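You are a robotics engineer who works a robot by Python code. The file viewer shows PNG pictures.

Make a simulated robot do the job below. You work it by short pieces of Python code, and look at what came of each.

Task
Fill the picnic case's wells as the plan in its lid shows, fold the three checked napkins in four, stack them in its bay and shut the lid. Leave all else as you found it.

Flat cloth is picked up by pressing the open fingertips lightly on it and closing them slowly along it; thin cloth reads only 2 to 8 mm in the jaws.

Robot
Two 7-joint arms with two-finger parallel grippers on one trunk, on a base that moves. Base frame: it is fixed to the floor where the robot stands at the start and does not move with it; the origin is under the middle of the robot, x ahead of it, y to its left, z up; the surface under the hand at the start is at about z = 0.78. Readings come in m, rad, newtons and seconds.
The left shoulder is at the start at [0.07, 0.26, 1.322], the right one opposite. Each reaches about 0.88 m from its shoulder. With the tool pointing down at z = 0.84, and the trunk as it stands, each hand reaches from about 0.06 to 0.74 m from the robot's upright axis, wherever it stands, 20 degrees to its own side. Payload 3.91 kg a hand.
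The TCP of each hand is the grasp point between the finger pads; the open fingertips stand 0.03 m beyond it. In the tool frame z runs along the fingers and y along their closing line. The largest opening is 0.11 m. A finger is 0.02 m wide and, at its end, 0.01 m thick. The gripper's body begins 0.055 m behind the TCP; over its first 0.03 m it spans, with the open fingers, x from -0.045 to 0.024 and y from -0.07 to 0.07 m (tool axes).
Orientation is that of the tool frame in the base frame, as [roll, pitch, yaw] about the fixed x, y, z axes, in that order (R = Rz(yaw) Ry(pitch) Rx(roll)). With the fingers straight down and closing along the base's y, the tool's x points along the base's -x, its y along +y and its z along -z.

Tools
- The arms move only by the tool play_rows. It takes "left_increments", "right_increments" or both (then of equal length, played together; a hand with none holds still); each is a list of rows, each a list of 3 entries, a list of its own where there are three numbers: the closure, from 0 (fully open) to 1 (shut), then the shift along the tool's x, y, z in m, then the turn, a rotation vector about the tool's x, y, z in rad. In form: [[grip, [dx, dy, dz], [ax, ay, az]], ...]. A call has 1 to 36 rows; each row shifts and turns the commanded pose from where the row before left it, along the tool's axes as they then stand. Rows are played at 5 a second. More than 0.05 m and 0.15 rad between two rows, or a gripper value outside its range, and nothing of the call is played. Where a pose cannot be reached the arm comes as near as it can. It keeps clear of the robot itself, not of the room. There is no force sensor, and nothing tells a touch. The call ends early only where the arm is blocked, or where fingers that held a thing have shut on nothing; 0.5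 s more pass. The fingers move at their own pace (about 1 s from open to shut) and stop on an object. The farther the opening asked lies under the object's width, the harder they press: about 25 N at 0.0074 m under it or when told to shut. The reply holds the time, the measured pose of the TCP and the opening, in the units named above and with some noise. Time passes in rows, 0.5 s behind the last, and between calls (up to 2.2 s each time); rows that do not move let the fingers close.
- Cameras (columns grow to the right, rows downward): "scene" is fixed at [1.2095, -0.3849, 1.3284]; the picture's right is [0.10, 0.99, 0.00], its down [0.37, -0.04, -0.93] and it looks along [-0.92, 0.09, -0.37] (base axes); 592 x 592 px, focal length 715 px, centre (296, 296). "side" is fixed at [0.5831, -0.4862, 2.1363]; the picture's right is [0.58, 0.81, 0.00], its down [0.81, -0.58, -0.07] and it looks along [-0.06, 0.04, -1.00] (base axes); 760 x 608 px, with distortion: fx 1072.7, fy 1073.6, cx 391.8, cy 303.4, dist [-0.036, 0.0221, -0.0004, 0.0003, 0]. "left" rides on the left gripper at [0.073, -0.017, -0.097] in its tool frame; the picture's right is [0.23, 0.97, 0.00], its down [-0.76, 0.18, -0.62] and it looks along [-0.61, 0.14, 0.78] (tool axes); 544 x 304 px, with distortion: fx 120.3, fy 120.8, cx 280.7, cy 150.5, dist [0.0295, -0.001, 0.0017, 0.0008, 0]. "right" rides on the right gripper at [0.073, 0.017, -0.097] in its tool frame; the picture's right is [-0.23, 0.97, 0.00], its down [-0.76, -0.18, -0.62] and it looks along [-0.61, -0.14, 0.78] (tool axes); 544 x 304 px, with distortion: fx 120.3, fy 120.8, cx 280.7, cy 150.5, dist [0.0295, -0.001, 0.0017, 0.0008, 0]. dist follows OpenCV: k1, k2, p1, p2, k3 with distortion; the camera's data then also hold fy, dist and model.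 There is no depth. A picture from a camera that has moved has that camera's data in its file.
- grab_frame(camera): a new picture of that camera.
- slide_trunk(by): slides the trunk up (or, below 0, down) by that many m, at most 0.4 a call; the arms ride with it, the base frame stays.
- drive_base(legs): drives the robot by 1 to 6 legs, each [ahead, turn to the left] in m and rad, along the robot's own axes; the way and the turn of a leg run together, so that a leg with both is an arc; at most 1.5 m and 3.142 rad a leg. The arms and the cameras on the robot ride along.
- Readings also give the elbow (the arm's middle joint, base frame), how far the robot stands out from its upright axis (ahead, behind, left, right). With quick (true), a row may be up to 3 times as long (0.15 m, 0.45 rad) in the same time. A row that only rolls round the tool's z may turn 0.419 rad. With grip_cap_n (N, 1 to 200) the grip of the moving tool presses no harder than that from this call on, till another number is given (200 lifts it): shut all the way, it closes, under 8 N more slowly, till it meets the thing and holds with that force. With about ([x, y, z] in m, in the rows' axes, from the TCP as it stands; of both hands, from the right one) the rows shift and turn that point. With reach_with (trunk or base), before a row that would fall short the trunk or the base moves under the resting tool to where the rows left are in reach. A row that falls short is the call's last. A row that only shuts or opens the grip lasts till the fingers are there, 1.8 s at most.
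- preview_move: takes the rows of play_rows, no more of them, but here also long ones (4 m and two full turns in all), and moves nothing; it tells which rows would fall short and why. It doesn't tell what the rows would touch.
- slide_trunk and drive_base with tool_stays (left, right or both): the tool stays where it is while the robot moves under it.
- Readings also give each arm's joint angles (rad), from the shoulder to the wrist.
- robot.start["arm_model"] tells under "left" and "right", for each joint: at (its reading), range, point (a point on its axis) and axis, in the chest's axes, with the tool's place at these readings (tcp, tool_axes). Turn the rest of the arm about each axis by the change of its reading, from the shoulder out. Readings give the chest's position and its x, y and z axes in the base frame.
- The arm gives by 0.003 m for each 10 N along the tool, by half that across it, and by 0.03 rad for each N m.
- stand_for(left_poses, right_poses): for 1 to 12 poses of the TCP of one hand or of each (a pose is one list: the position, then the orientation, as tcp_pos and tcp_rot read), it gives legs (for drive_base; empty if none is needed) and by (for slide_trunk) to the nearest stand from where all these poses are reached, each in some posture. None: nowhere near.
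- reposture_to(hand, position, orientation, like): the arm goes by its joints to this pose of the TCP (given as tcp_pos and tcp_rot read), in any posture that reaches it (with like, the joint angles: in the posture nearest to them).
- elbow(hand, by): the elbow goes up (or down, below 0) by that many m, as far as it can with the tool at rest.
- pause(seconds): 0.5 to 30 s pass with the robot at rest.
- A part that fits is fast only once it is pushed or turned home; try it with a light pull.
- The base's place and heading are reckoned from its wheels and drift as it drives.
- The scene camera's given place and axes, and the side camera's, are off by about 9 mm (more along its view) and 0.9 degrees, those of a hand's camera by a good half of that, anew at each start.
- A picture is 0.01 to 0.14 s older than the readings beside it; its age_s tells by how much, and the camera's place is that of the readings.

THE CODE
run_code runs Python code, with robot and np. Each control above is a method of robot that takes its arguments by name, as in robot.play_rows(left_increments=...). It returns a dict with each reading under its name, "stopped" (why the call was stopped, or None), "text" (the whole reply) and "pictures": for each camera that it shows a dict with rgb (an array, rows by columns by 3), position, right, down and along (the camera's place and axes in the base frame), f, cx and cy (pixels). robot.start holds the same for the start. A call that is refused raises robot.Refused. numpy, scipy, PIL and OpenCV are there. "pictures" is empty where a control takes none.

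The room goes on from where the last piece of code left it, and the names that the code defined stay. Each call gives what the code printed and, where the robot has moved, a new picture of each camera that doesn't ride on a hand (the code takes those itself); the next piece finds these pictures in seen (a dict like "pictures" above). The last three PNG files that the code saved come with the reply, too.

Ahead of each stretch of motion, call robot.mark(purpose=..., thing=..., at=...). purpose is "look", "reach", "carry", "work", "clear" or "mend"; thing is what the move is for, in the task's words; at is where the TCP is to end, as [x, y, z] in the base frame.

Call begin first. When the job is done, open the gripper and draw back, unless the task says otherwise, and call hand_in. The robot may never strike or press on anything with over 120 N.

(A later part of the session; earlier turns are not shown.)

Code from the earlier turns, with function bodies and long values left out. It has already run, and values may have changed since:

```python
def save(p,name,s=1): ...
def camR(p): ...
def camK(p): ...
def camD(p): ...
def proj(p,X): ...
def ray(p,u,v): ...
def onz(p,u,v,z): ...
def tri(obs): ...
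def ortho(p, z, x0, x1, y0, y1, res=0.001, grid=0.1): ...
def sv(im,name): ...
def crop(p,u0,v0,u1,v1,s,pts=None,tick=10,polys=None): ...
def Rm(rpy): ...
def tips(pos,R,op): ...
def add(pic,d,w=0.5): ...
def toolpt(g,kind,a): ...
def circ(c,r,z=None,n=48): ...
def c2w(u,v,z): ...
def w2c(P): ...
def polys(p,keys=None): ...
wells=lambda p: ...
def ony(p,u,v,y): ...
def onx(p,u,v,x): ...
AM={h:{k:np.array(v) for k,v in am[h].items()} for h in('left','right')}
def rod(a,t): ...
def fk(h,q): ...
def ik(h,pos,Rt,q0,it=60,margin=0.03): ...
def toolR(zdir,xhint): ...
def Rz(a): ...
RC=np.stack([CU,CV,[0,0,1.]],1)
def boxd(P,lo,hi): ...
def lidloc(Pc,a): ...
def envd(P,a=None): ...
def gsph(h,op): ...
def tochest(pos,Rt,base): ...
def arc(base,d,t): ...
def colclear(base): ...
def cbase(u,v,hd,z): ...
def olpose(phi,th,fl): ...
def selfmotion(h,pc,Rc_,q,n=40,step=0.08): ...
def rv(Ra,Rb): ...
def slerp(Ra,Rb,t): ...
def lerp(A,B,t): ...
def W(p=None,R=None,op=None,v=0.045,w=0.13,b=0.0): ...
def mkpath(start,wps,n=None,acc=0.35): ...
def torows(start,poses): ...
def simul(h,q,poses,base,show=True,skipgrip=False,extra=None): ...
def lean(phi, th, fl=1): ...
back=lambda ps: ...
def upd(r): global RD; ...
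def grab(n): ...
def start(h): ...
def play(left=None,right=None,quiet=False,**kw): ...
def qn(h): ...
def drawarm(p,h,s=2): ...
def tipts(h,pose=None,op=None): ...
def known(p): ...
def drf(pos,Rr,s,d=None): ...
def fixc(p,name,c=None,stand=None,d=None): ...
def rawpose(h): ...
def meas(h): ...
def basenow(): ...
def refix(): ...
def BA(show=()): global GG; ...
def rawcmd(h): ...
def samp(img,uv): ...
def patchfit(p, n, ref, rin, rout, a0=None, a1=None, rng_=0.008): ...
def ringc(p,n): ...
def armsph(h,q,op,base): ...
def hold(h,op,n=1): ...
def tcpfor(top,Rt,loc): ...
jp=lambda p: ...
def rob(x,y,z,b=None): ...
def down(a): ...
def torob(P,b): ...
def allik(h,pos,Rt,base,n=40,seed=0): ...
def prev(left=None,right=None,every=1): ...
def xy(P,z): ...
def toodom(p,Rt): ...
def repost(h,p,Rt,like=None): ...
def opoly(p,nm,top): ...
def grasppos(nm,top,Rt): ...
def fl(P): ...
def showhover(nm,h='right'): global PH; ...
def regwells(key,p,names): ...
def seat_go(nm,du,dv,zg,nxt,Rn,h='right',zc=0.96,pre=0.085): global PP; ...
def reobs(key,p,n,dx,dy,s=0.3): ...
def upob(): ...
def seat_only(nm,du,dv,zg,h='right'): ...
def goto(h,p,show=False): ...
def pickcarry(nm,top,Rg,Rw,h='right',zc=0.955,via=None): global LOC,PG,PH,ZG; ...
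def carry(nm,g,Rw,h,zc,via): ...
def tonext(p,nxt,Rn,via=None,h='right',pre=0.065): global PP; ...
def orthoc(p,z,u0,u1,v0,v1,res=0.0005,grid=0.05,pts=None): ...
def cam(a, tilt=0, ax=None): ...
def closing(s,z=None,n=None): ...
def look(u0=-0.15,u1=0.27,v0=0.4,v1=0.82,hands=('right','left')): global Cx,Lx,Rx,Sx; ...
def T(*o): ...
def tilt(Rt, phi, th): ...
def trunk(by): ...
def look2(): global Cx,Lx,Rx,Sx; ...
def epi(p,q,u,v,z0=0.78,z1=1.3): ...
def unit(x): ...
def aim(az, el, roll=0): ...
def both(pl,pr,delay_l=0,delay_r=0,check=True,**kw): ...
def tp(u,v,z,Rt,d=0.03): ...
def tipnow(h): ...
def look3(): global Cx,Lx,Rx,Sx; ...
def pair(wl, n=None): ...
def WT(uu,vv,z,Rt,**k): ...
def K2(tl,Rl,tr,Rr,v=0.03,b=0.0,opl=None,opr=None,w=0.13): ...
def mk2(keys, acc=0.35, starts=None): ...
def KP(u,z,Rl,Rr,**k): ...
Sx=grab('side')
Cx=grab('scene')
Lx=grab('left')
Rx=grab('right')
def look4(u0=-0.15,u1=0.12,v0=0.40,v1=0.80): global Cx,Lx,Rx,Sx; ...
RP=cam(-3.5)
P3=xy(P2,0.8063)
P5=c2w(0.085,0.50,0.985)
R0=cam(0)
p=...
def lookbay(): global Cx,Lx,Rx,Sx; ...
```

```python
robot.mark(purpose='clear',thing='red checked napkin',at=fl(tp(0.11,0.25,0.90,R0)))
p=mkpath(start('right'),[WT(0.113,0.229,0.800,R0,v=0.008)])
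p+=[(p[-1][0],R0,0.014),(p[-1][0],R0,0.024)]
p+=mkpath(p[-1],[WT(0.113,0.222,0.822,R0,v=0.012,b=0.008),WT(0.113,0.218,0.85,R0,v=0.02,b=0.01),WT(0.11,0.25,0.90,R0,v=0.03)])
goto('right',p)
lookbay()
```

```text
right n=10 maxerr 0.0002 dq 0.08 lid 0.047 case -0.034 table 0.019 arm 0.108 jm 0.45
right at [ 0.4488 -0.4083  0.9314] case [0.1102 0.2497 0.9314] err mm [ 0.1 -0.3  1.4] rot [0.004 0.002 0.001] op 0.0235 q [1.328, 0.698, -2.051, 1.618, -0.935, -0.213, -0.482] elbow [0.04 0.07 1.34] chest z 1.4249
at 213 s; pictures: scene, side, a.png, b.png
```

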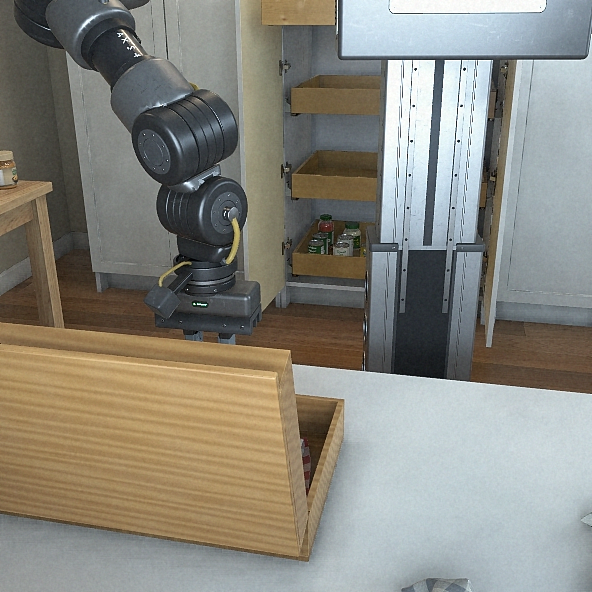

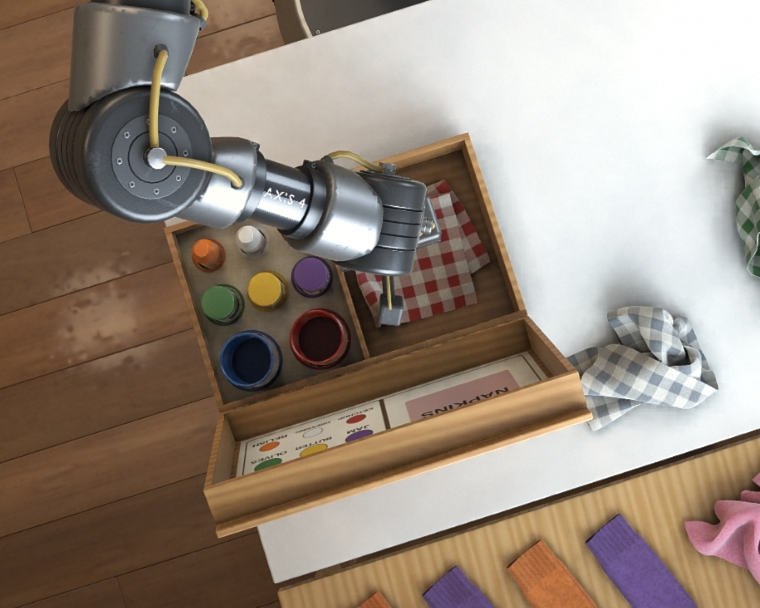

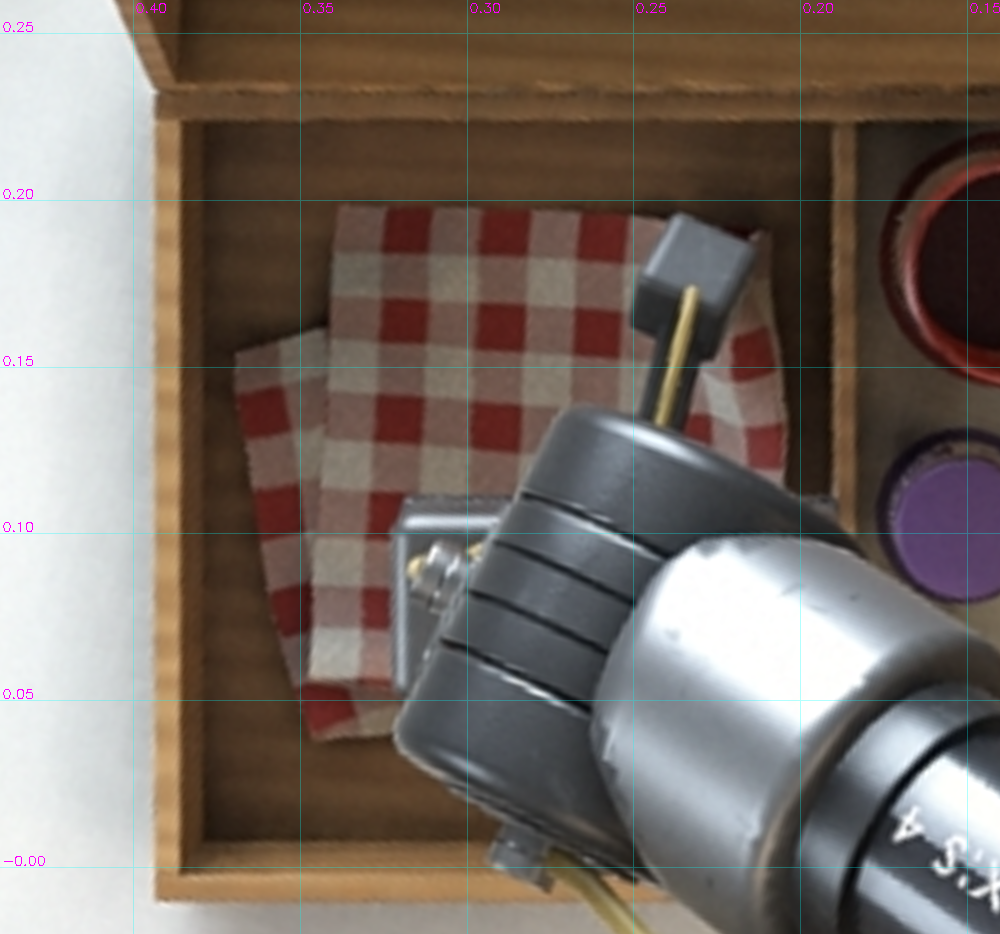

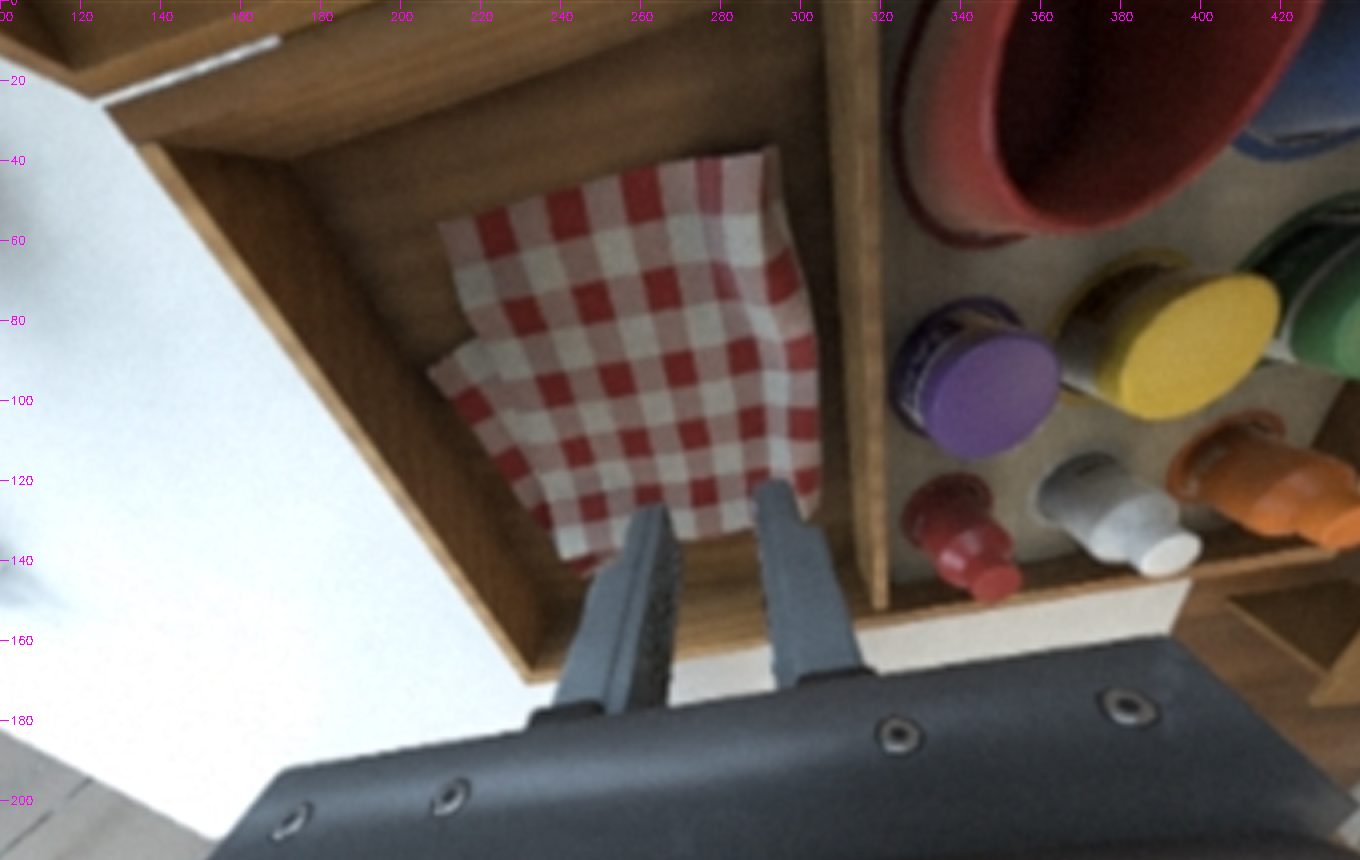

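```python
def br(im,g=1.9): return np.clip(im.astype(float)*g,0,255).astype(np.uint8)
sv(br(crop(Rx,195,25,320,155,9,tick=10)),'a.png')
sv(br(crop(Sx,345,170,505,335,7,tick=10),1.6),'b.png')
sv(br(crop(Cx,285,420,335,510,9,tick=10),1.8),'c.png')
```

```text
at 213 s; pictures: a.png, b.png, c.png
```

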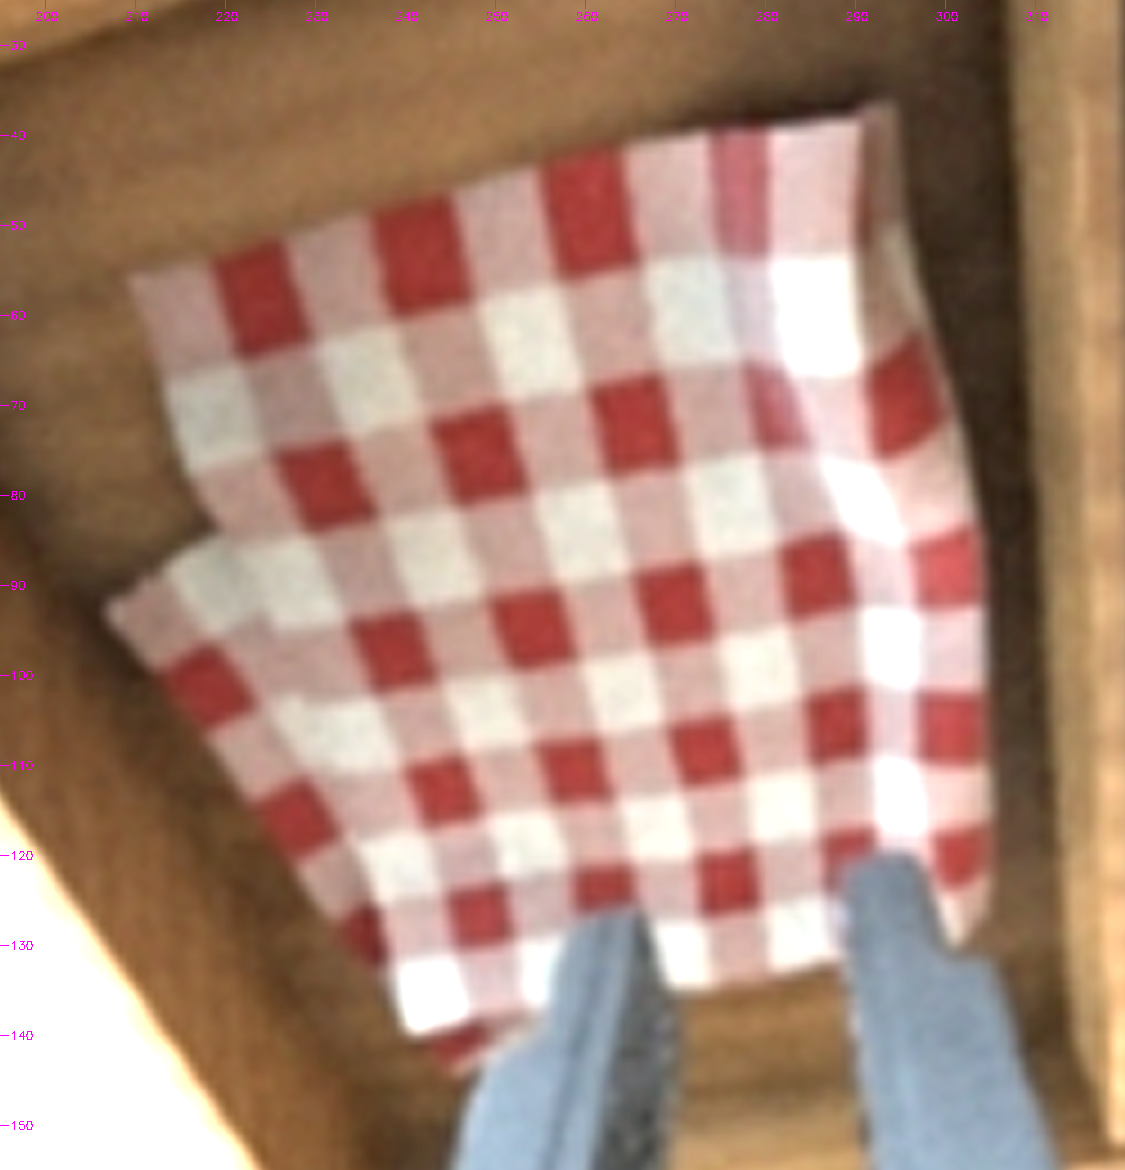

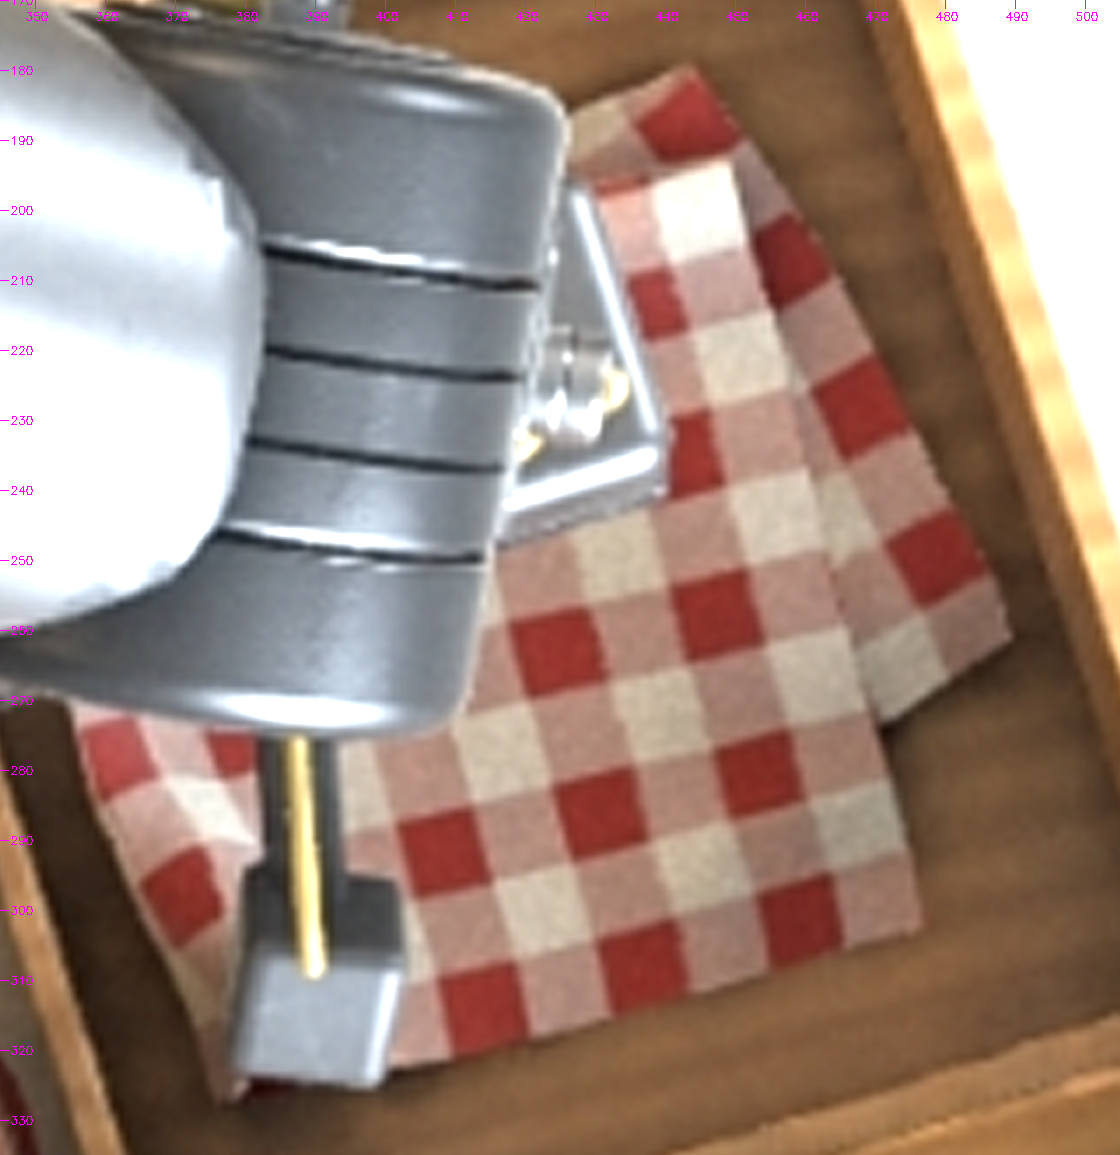

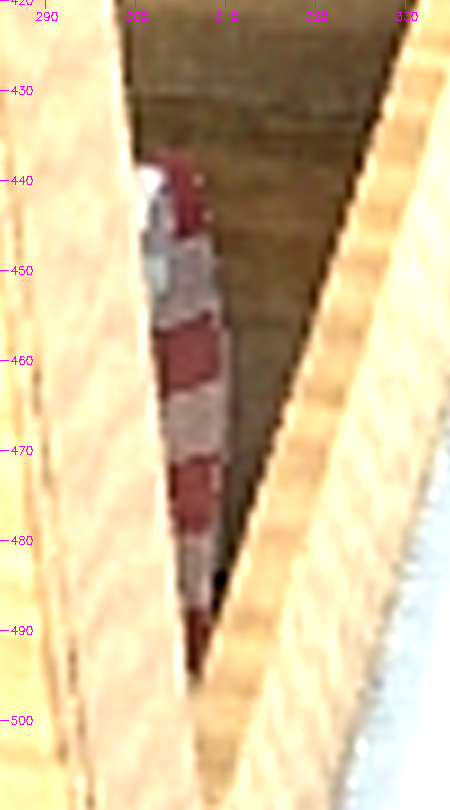

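```python
RS=tilt(cam(0),180,14)
robot.mark(purpose='mend',thing='red checked napkin',at=fl(tp(0.172,0.349,0.7872,RS)))
p=mkpath(start('right'),[WT(0.182,0.322,0.84,RS,op=0.004,v=0.035,b=0.02),WT(0.184,0.325,0.797,RS,v=0.02),WT(0.184,0.325,0.7872,RS,v=0.005)])
goto('right',p); print(tipnow('right'))
lookbay()
```

```text
right n=9 maxerr 0.0001 dq 0.09 lid 0.013 case -0.036 table 0.005 arm 0.088 jm 0.48
right at [ 0.5359 -0.3576  0.8216] case [0.1772 0.325  0.8216] err mm [ 0.4 -0.2  5.3] rot [ 0.001 -0.     0.003] op 0.0035 q [1.103, 0.391, -2.077, 1.121, -0.637, -0.323, -0.611] elbow [0.04 0.18 1.25] chest z 1.4247
[0.18445727 0.32499653 0.79248866]
at 216 s; pictures: scene, side, a.png, b.png
```

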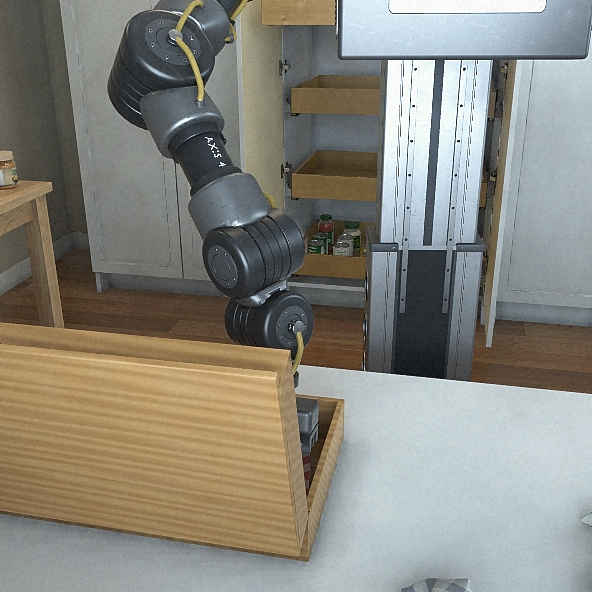

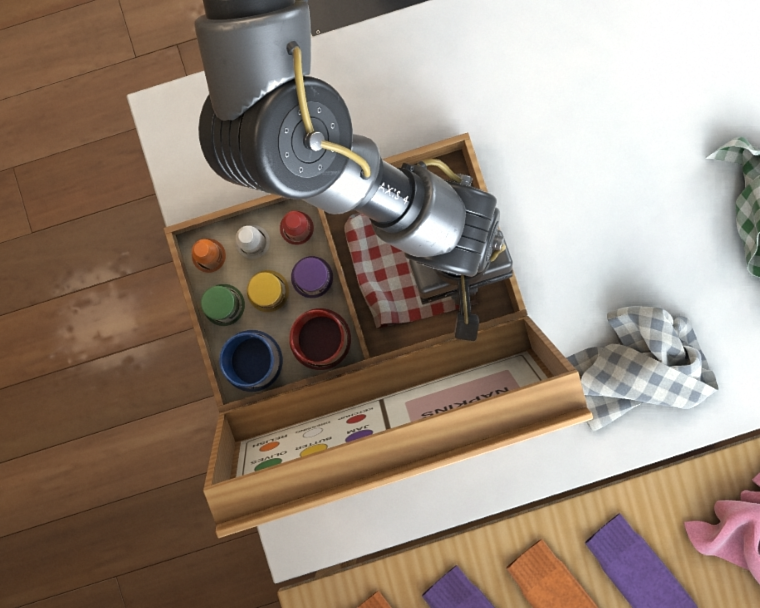

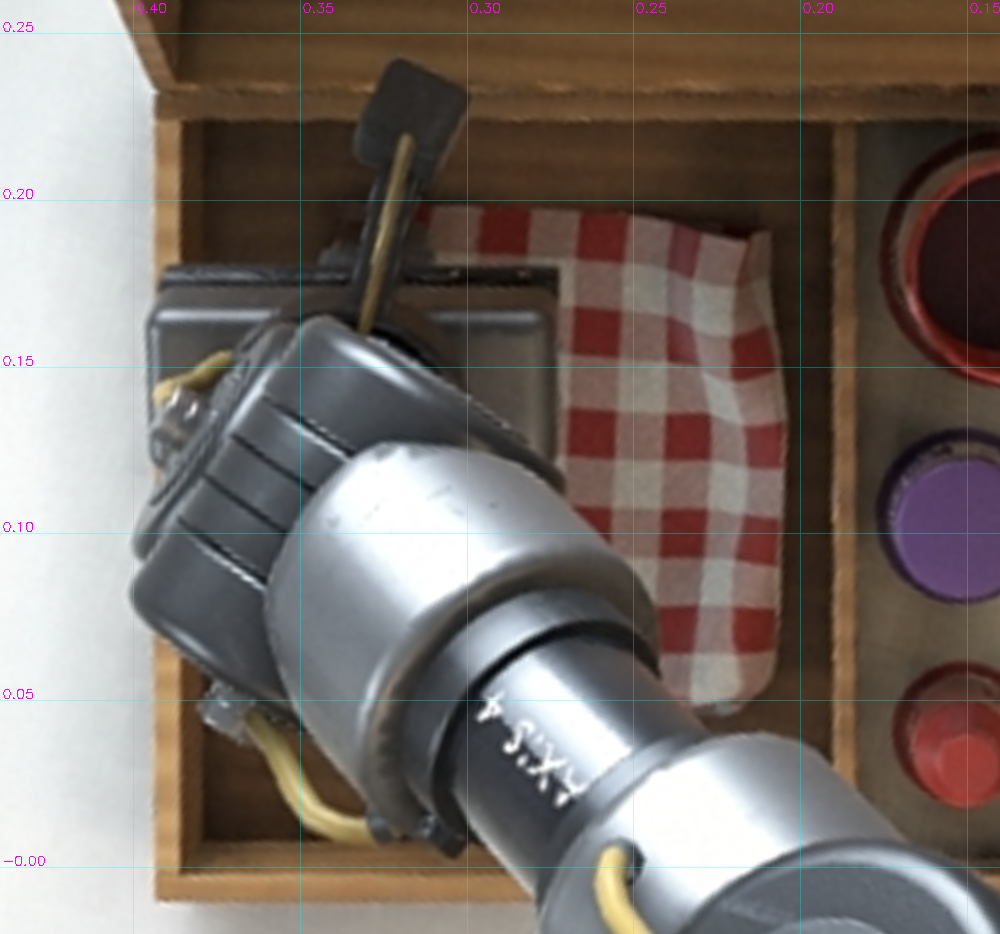

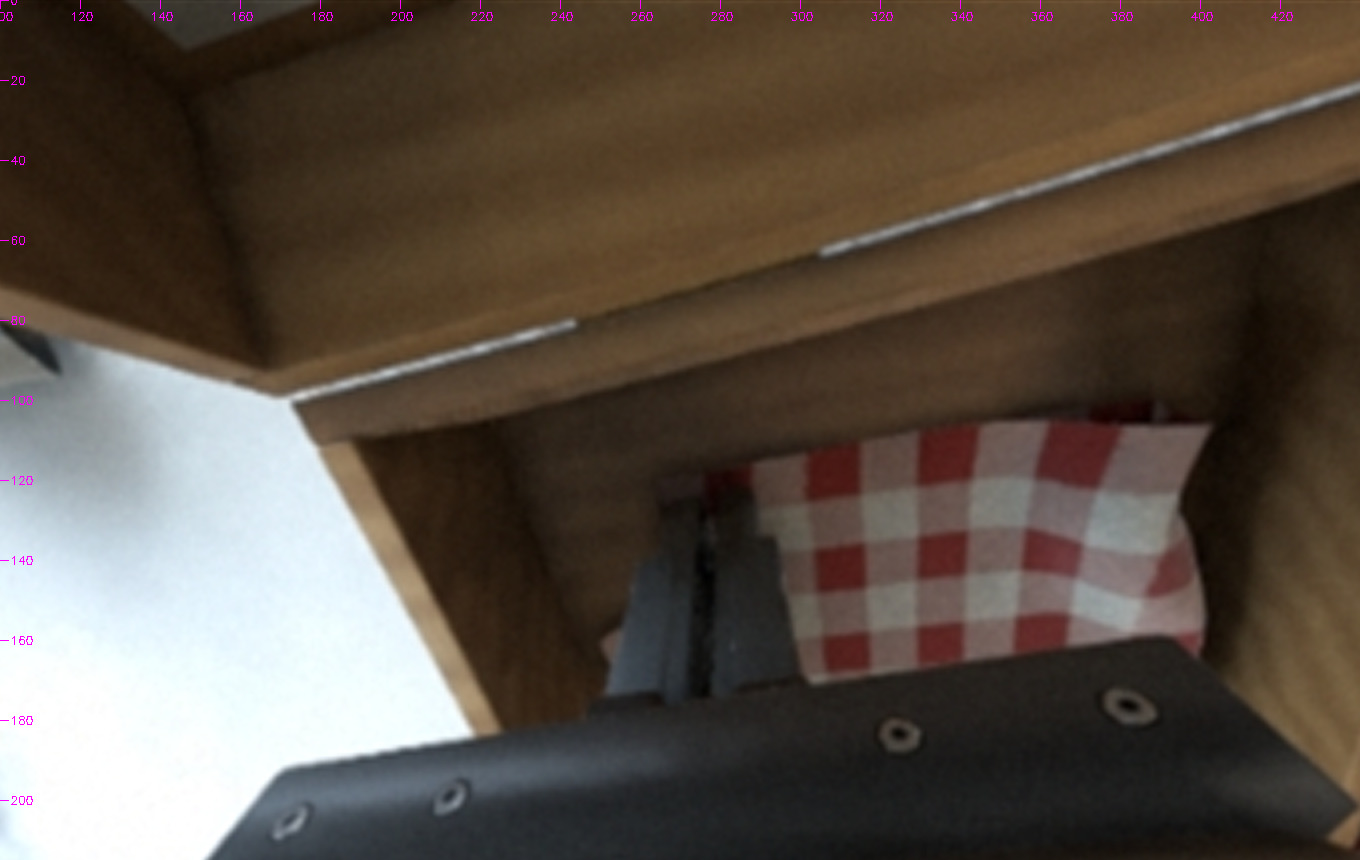

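```python
p=mkpath(start('right'),[WT(0.173,0.350,0.7876,RS,v=0.005)])
p+=[p[-1]]
p+=mkpath(p[-1],[WT(0.168,0.348,0.82,RS,v=0.02,b=0.01),WT(0.13,0.335,0.895,R0,v=0.035)])
goto('right',p)
lookbay(); sv(br(crop(Rx,195,15,380,165,7,tick=10),1.6),'b.png')
```

```text
right n=13 maxerr 0.0002 dq 0.10 lid 0.015 case -0.035 table 0.005 arm 0.090 jm 0.46
right at [ 0.4938 -0.3337  0.9263] case [0.1297 0.3346 0.9263] err mm [-0.4 -0.3  1.3] rot [0.002 0.005 0.003] op 0.0035 q [1.3, 0.489, -1.984, 1.471, -1.005, -0.19, -0.398] elbow [0.06 0.15 1.32] chest z 1.4245
at 219 s; pictures: scene, side, a.png, b.png
```

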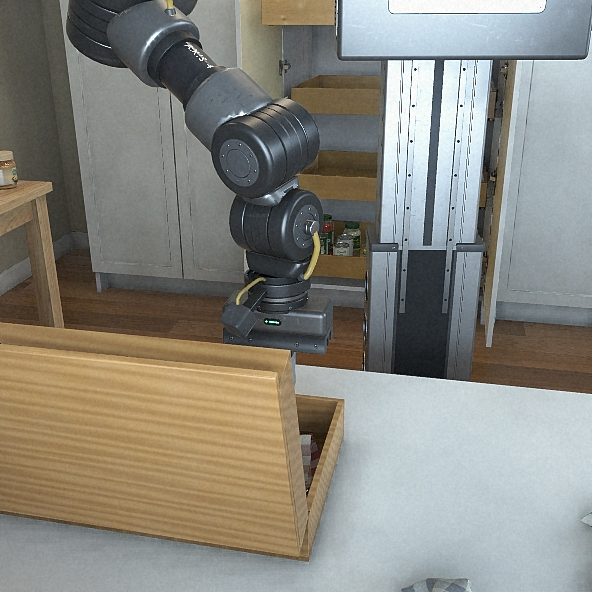

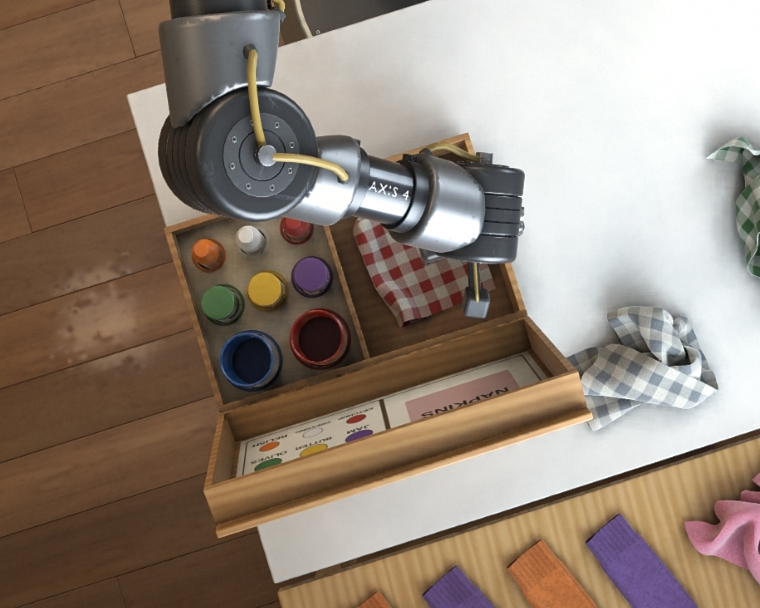

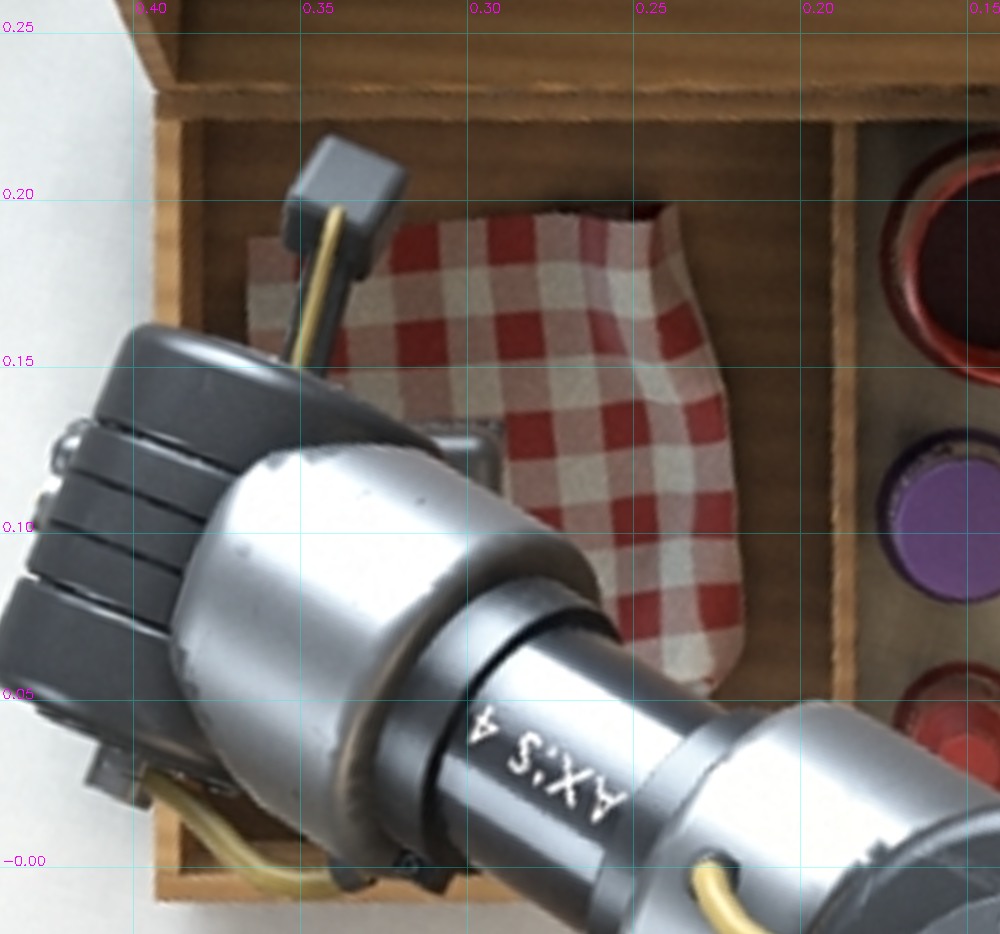

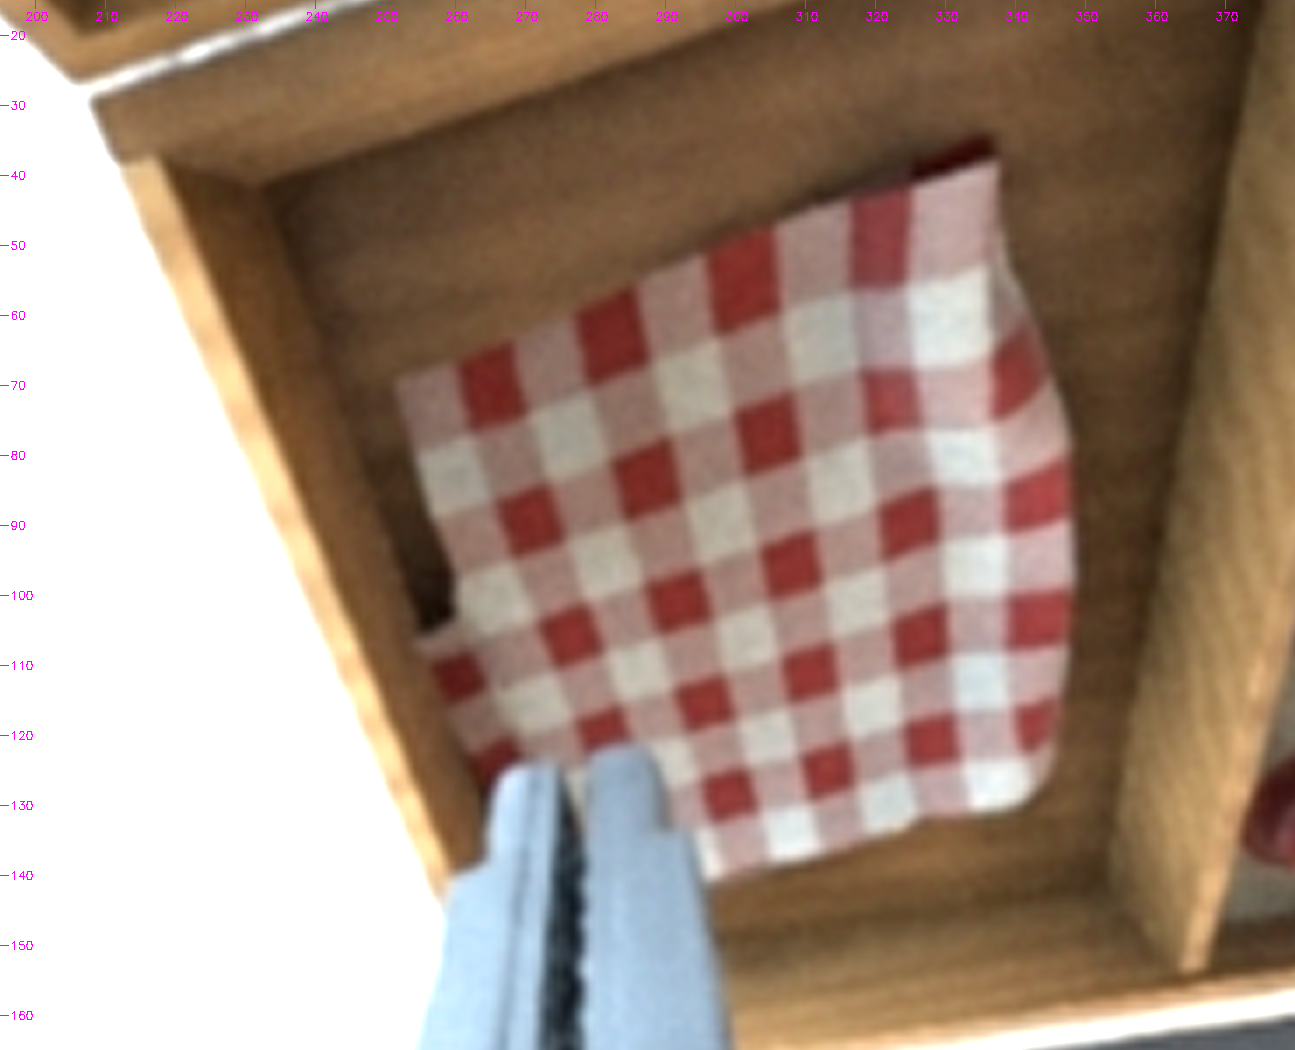

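```python
print('C',np.round(w2c(onz(Rx,254,106,0.794)),3),'A',np.round(w2c(onz(Rx,251.5,69,0.791)),3))
sv(br(crop(Sx,345,200,505,335,7,tick=10),1.6),'a.png')
sv(br(crop(Cx,285,420,335,510,9,tick=10),1.8),'c.png')
sv(crop(Lx,265,75,415,165,10,tick=10),'b.png')
print('green corner'); G1=T((Sx,705,158.3),(Cx,580.3,519.5))
```

```text
C [0.135 0.38  0.794] A [0.189 0.364 0.791]
green corner
[0.1112 0.6731 0.7853] [[0.5, -0.2], [-0.6, 0.1]]
at 219 s; pictures: a.png, c.png, b.png
```

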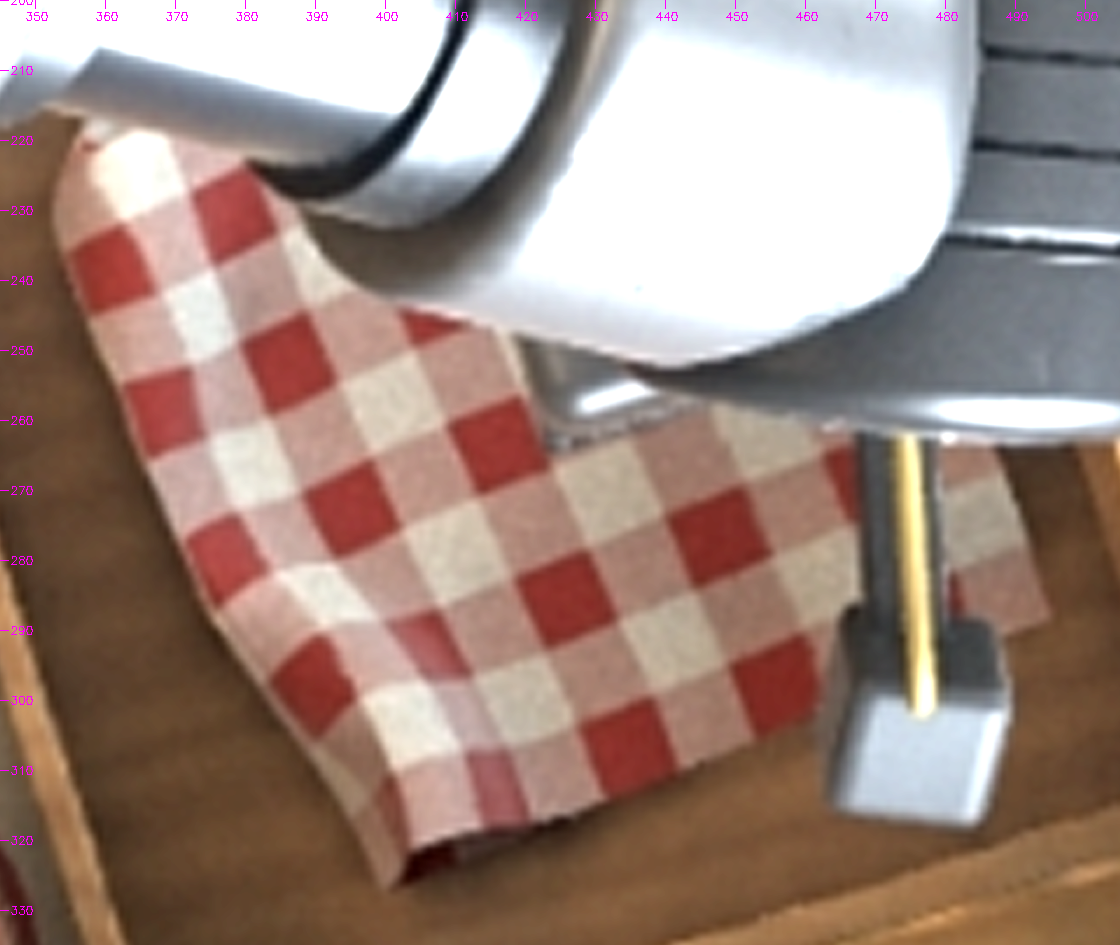

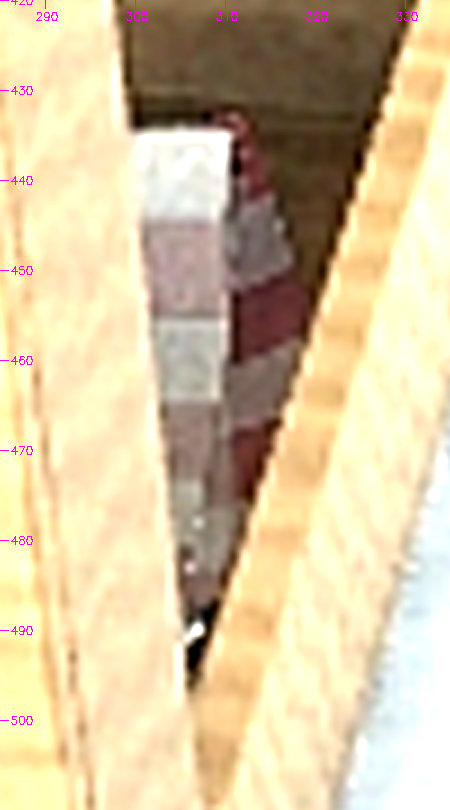

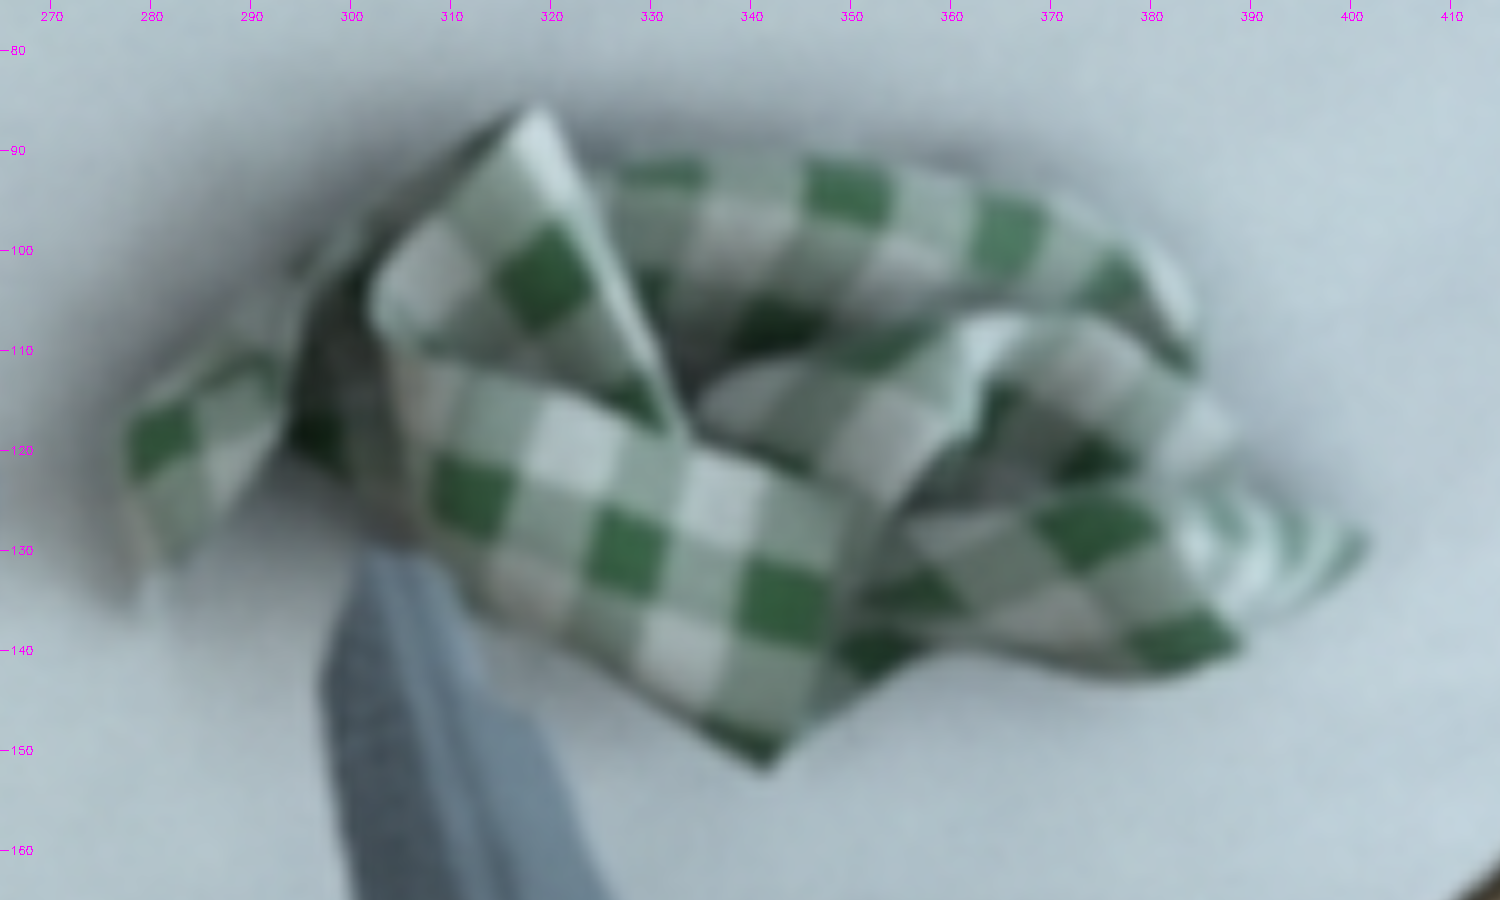

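```python
print(np.round(proj(Lx,G1),1))
T((Sx,712,153.3),(Cx,589,513.5)); T((Sx,714,159),(Cx,591.5,526))
T((Sx,719,149.3),(Lx,287,126.5)); T((Sx,728,146.3),(Lx,291,120)); T((Sx,712,153.3),(Lx,283,132))
T((Sx,739,136.5),(Lx,277.5,117))
sv(np.hstack([crop(Sx,698,128,760,175,14,tick=5)[:650],crop(Lx,268,95,313,143,14,tick=5)[:650]]),'a.png')
print(AM['right']['range'].T, AM['left']['range'].T)
```

```text
[280.4 137.8]
[0.1086 0.6814 0.7929] [[0.7, -0.3], [-0.8, 0.1]]
[0.1151 0.685  0.7816] [[0.4, -0.2], [-0.5, 0.1]]
[0.1137 0.6973 0.7801] [[3.8, 5.9], [-4.1, 0.6]]
[0.1166 0.7112 0.7798] [[5.7, 7.8], [-5.9, 1.1]]
[0.1114 0.6852 0.7813] [[1.6, 2.8], [-1.9, 0.2]]
[0.0991 0.7217 0.7891] [[0.3, 0.7], [-0.5, 0.0]]
[[-1.15192 -0.40143 -2.56563  0.03491 -1.46608 -2.00713 -3.00197]
 [ 2.96706  2.56563  2.56563  2.51327  1.46608  2.00713  3.00197]] [[-1.15192 -0.40143 -2.56563  0.03491 -1.46608 -2.00713 -3.00197]
 [ 2.96706  2.56563  2.56563  2.51327  1.46608  2.00713  3.00197]]
at 219 s; pictures: a.png
```

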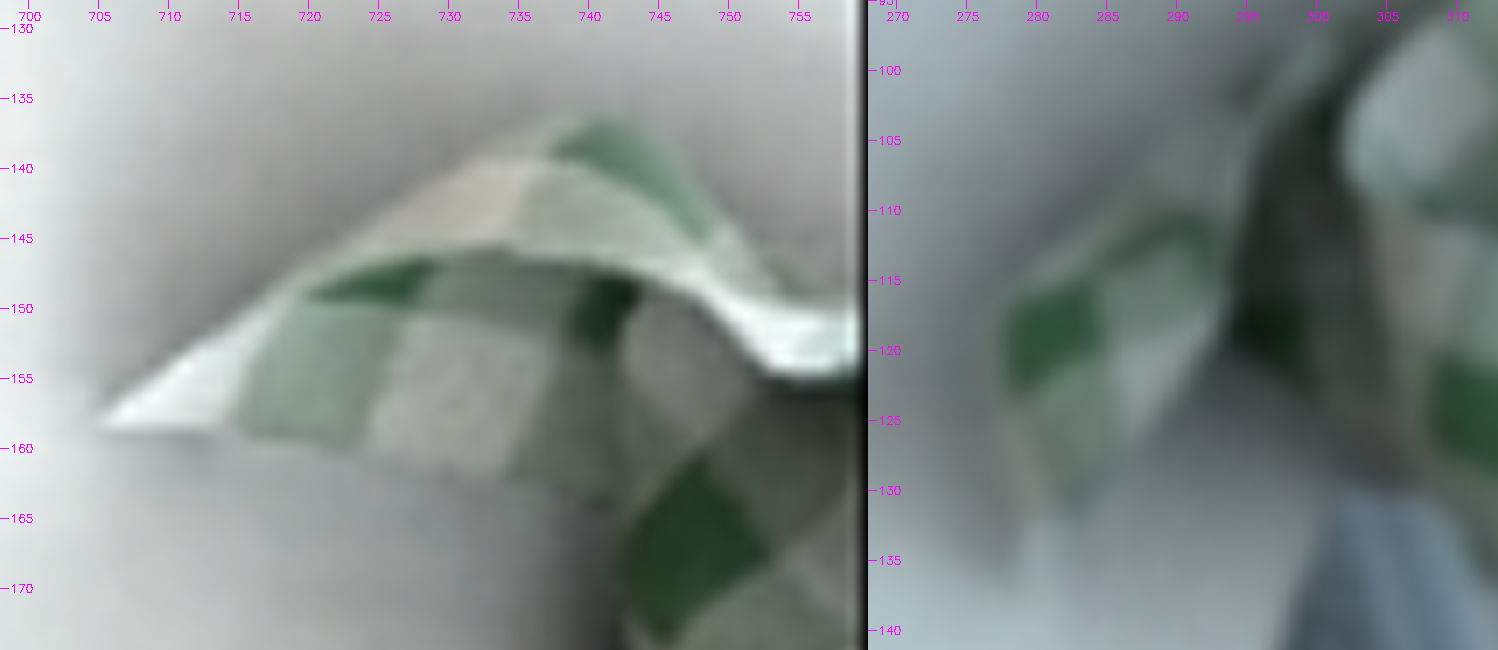

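```python
RG=lean(-92,55,1); print(np.round(RC.T@RG,2))
TG=np.array([0.110,0.694,0.7895]); dG=RC.T@RG[:,2]
pre=TG-0.04*dG
pr=mkpath(start('right'),[WT(0.11,0.50,0.885,slerp(R0,RG,0.55),op=0.036,b=0.05),WT(*(TG-0.075*dG),RG,b=0.02),WT(*pre,RG,v=0.02)])
RLW=tilt(cam(90),100,65)
pl=mkpath(start('left'),[WT(0.07,0.80,0.95,RLW,v=0.03)])
q=simul('right',qn('right'),pr,basenow(),show=True); simul('left',qn('left'),pl,basenow(),show=True)
print(prev(left=pl+[pl[-1]]*(len(pr)-len(pl)),right=pr))
```

```text
[[ 0.02  1.    0.03]
 [ 0.57 -0.03  0.82]
 [ 0.82  0.   -0.57]]
0 [0.129 0.341 0.924] [ 1.3   0.49 -1.99  1.48 -0.98 -0.2  -0.43] [0.    0.03  0.065 0.054 0.113 0.133 0.483]
3 [0.12  0.393 0.919] [ 1.27  0.49 -2.01  1.58 -0.77 -0.34 -0.67] [0.    0.105 0.085 0.048 0.107 0.155 0.558]
6 [0.11  0.451 0.914] [ 1.22  0.47 -2.05  1.61 -0.47 -0.4  -1.05] [0.    0.136 0.115 0.065 0.1   0.165 0.518]
9 [0.105 0.51  0.897] [ 1.14  0.4  -2.1   1.5  -0.15 -0.29 -1.47] [0.    0.132 0.117 0.09  0.085 0.146 0.464]
12 [0.106 0.569 0.869] [ 1.04  0.26 -2.16  1.2   0.09  0.01 -1.78] [0.    0.119 0.123 0.097 0.061 0.091 0.409]
15 [0.108 0.627 0.836] [ 0.9   0.04 -2.17  0.71  0.2   0.36 -1.91] [0.    0.166 0.148 0.102 0.032 0.062 0.396]
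16 [0.108 0.637 0.83 ] [ 0.87 -0.01 -2.16  0.61  0.19  0.4  -1.91] [0.    0.102 0.152 0.107 0.026 0.063 0.396]
right n=17 maxerr 0.0002 dq 0.18 lid 0.065 case 0.047 table 0.026 arm 0.062 jm 0.39
0 [0.103 0.748 0.922] [ 1.32  0.24 -2.05  1.16 -0.95  0.    0.69] [0.    0.04  0.349 0.345 0.11  0.281 0.513]
3 [0.092 0.773 0.934] [ 1.27  0.48 -1.95  1.27 -0.74  0.17  0.55] [0.    0.085 0.386 0.37  0.122 0.277 0.62 ]
6 [0.078 0.8   0.949] [ 1.16  0.66 -1.84  1.21 -0.55  0.53  0.42] [0.    0.134 0.414 0.395 0.139 0.26  0.722]
9 [0.067 0.824 0.961] [ 1.03  0.7  -1.75  1.05 -0.42  0.91  0.38] [0.    0.094 0.44  0.417 0.156 0.245 0.817]
10 [0.065 0.827 0.963] [ 1.01  0.7  -1.74  1.03 -0.4   0.96  0.38] [0.    0.049 0.444 0.42  0.158 0.243 0.83 ]
left n=11 maxerr 0.0001 dq 0.14 lid 0.349 case 0.345 table 0.110 arm 0.243 jm 0.51
every row is in reach
at 219 s; pictures: scene, side
```

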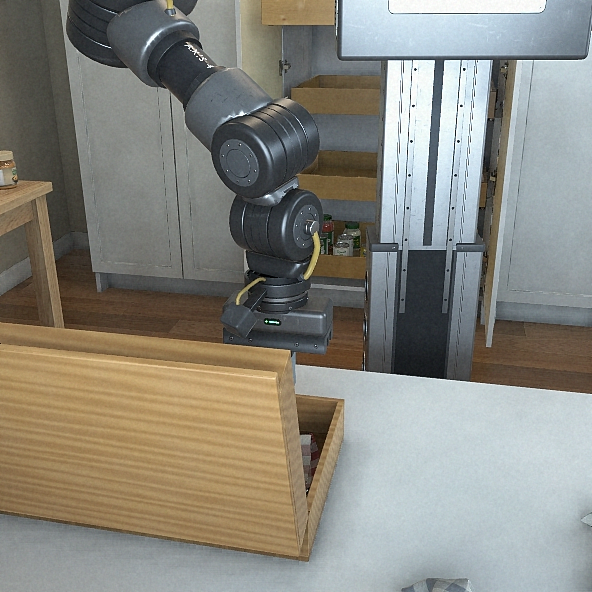

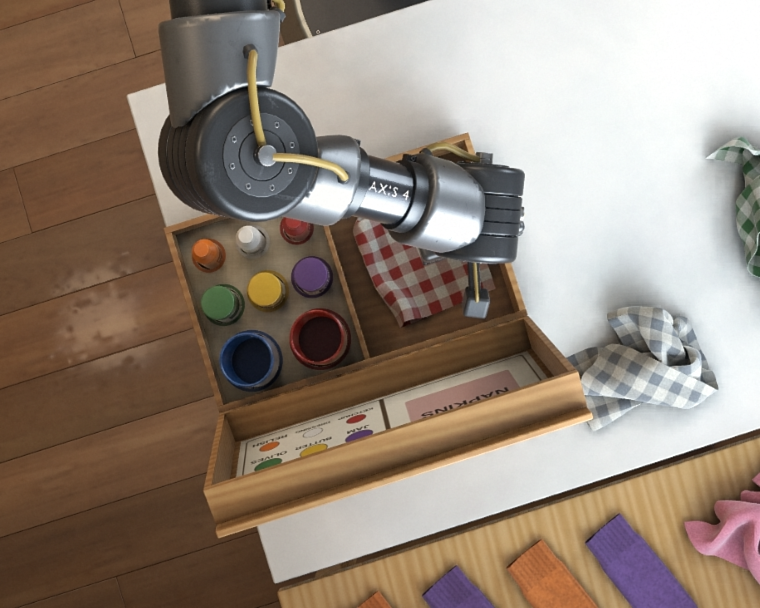

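```python
RG=lean(-101,54,1); dG=RC.T@RG[:,2]; pre=TG-0.04*dG
pr=mkpath(start('right'),[WT(0.105,0.50,0.885,slerp(R0,RG,0.55),op=0.036,b=0.05),WT(*(TG-0.075*dG),RG,b=0.02),WT(*pre,RG,v=0.02)])
pf=mkpath(pr[-1],[WT(*TG,RG,v=0.012)])
simul('right',qn('right'),pr+pf,basenow(),show=False); t=prev(right=pr+pf); print(t)
if 'every' in t:
    robot.mark(purpose='reach',thing='green checked napkin',at=fl(tp(*TG,RG)))
    both(pl,pr); look3()
```

```text
right n=20 maxerr 0.0002 dq 0.19 lid 0.065 case 0.047 table 0.003 arm 0.069 jm 0.22
every row is in reach
left n=16 maxerr 0.0001 dq 0.14 lid 0.349 case 0.345 table 0.110 arm 0.243 jm 0.51
right n=16 maxerr 0.0002 dq 0.15 lid 0.065 case 0.047 table 0.026 arm 0.069 jm 0.35
left at [0.586  0.1542 0.9635] case [0.0656 0.8269 0.9635] err mm [0.4 0.1 0.8] rot [ 0.002  0.004 -0.001] op 0.0412 q [1.016, 0.703, -1.735, 1.026, -0.414, 0.955, 0.374] elbow [-0.18  1.01  1.26] chest z 1.4246
right at [ 0.5593 -0.0355  0.8331] case [0.0992 0.6384 0.8331] err mm [ 0.  -0.   2.5] rot [ 0.003 -0.001  0.003] op 0.0362 q [0.892, 0.054, -2.15, 0.836, 0.204, 0.12, -1.859] elbow [-0.02  0.3   1.17] chest z 1.4246
at 222 s; pictures: scene, side, a.png, b.png
```

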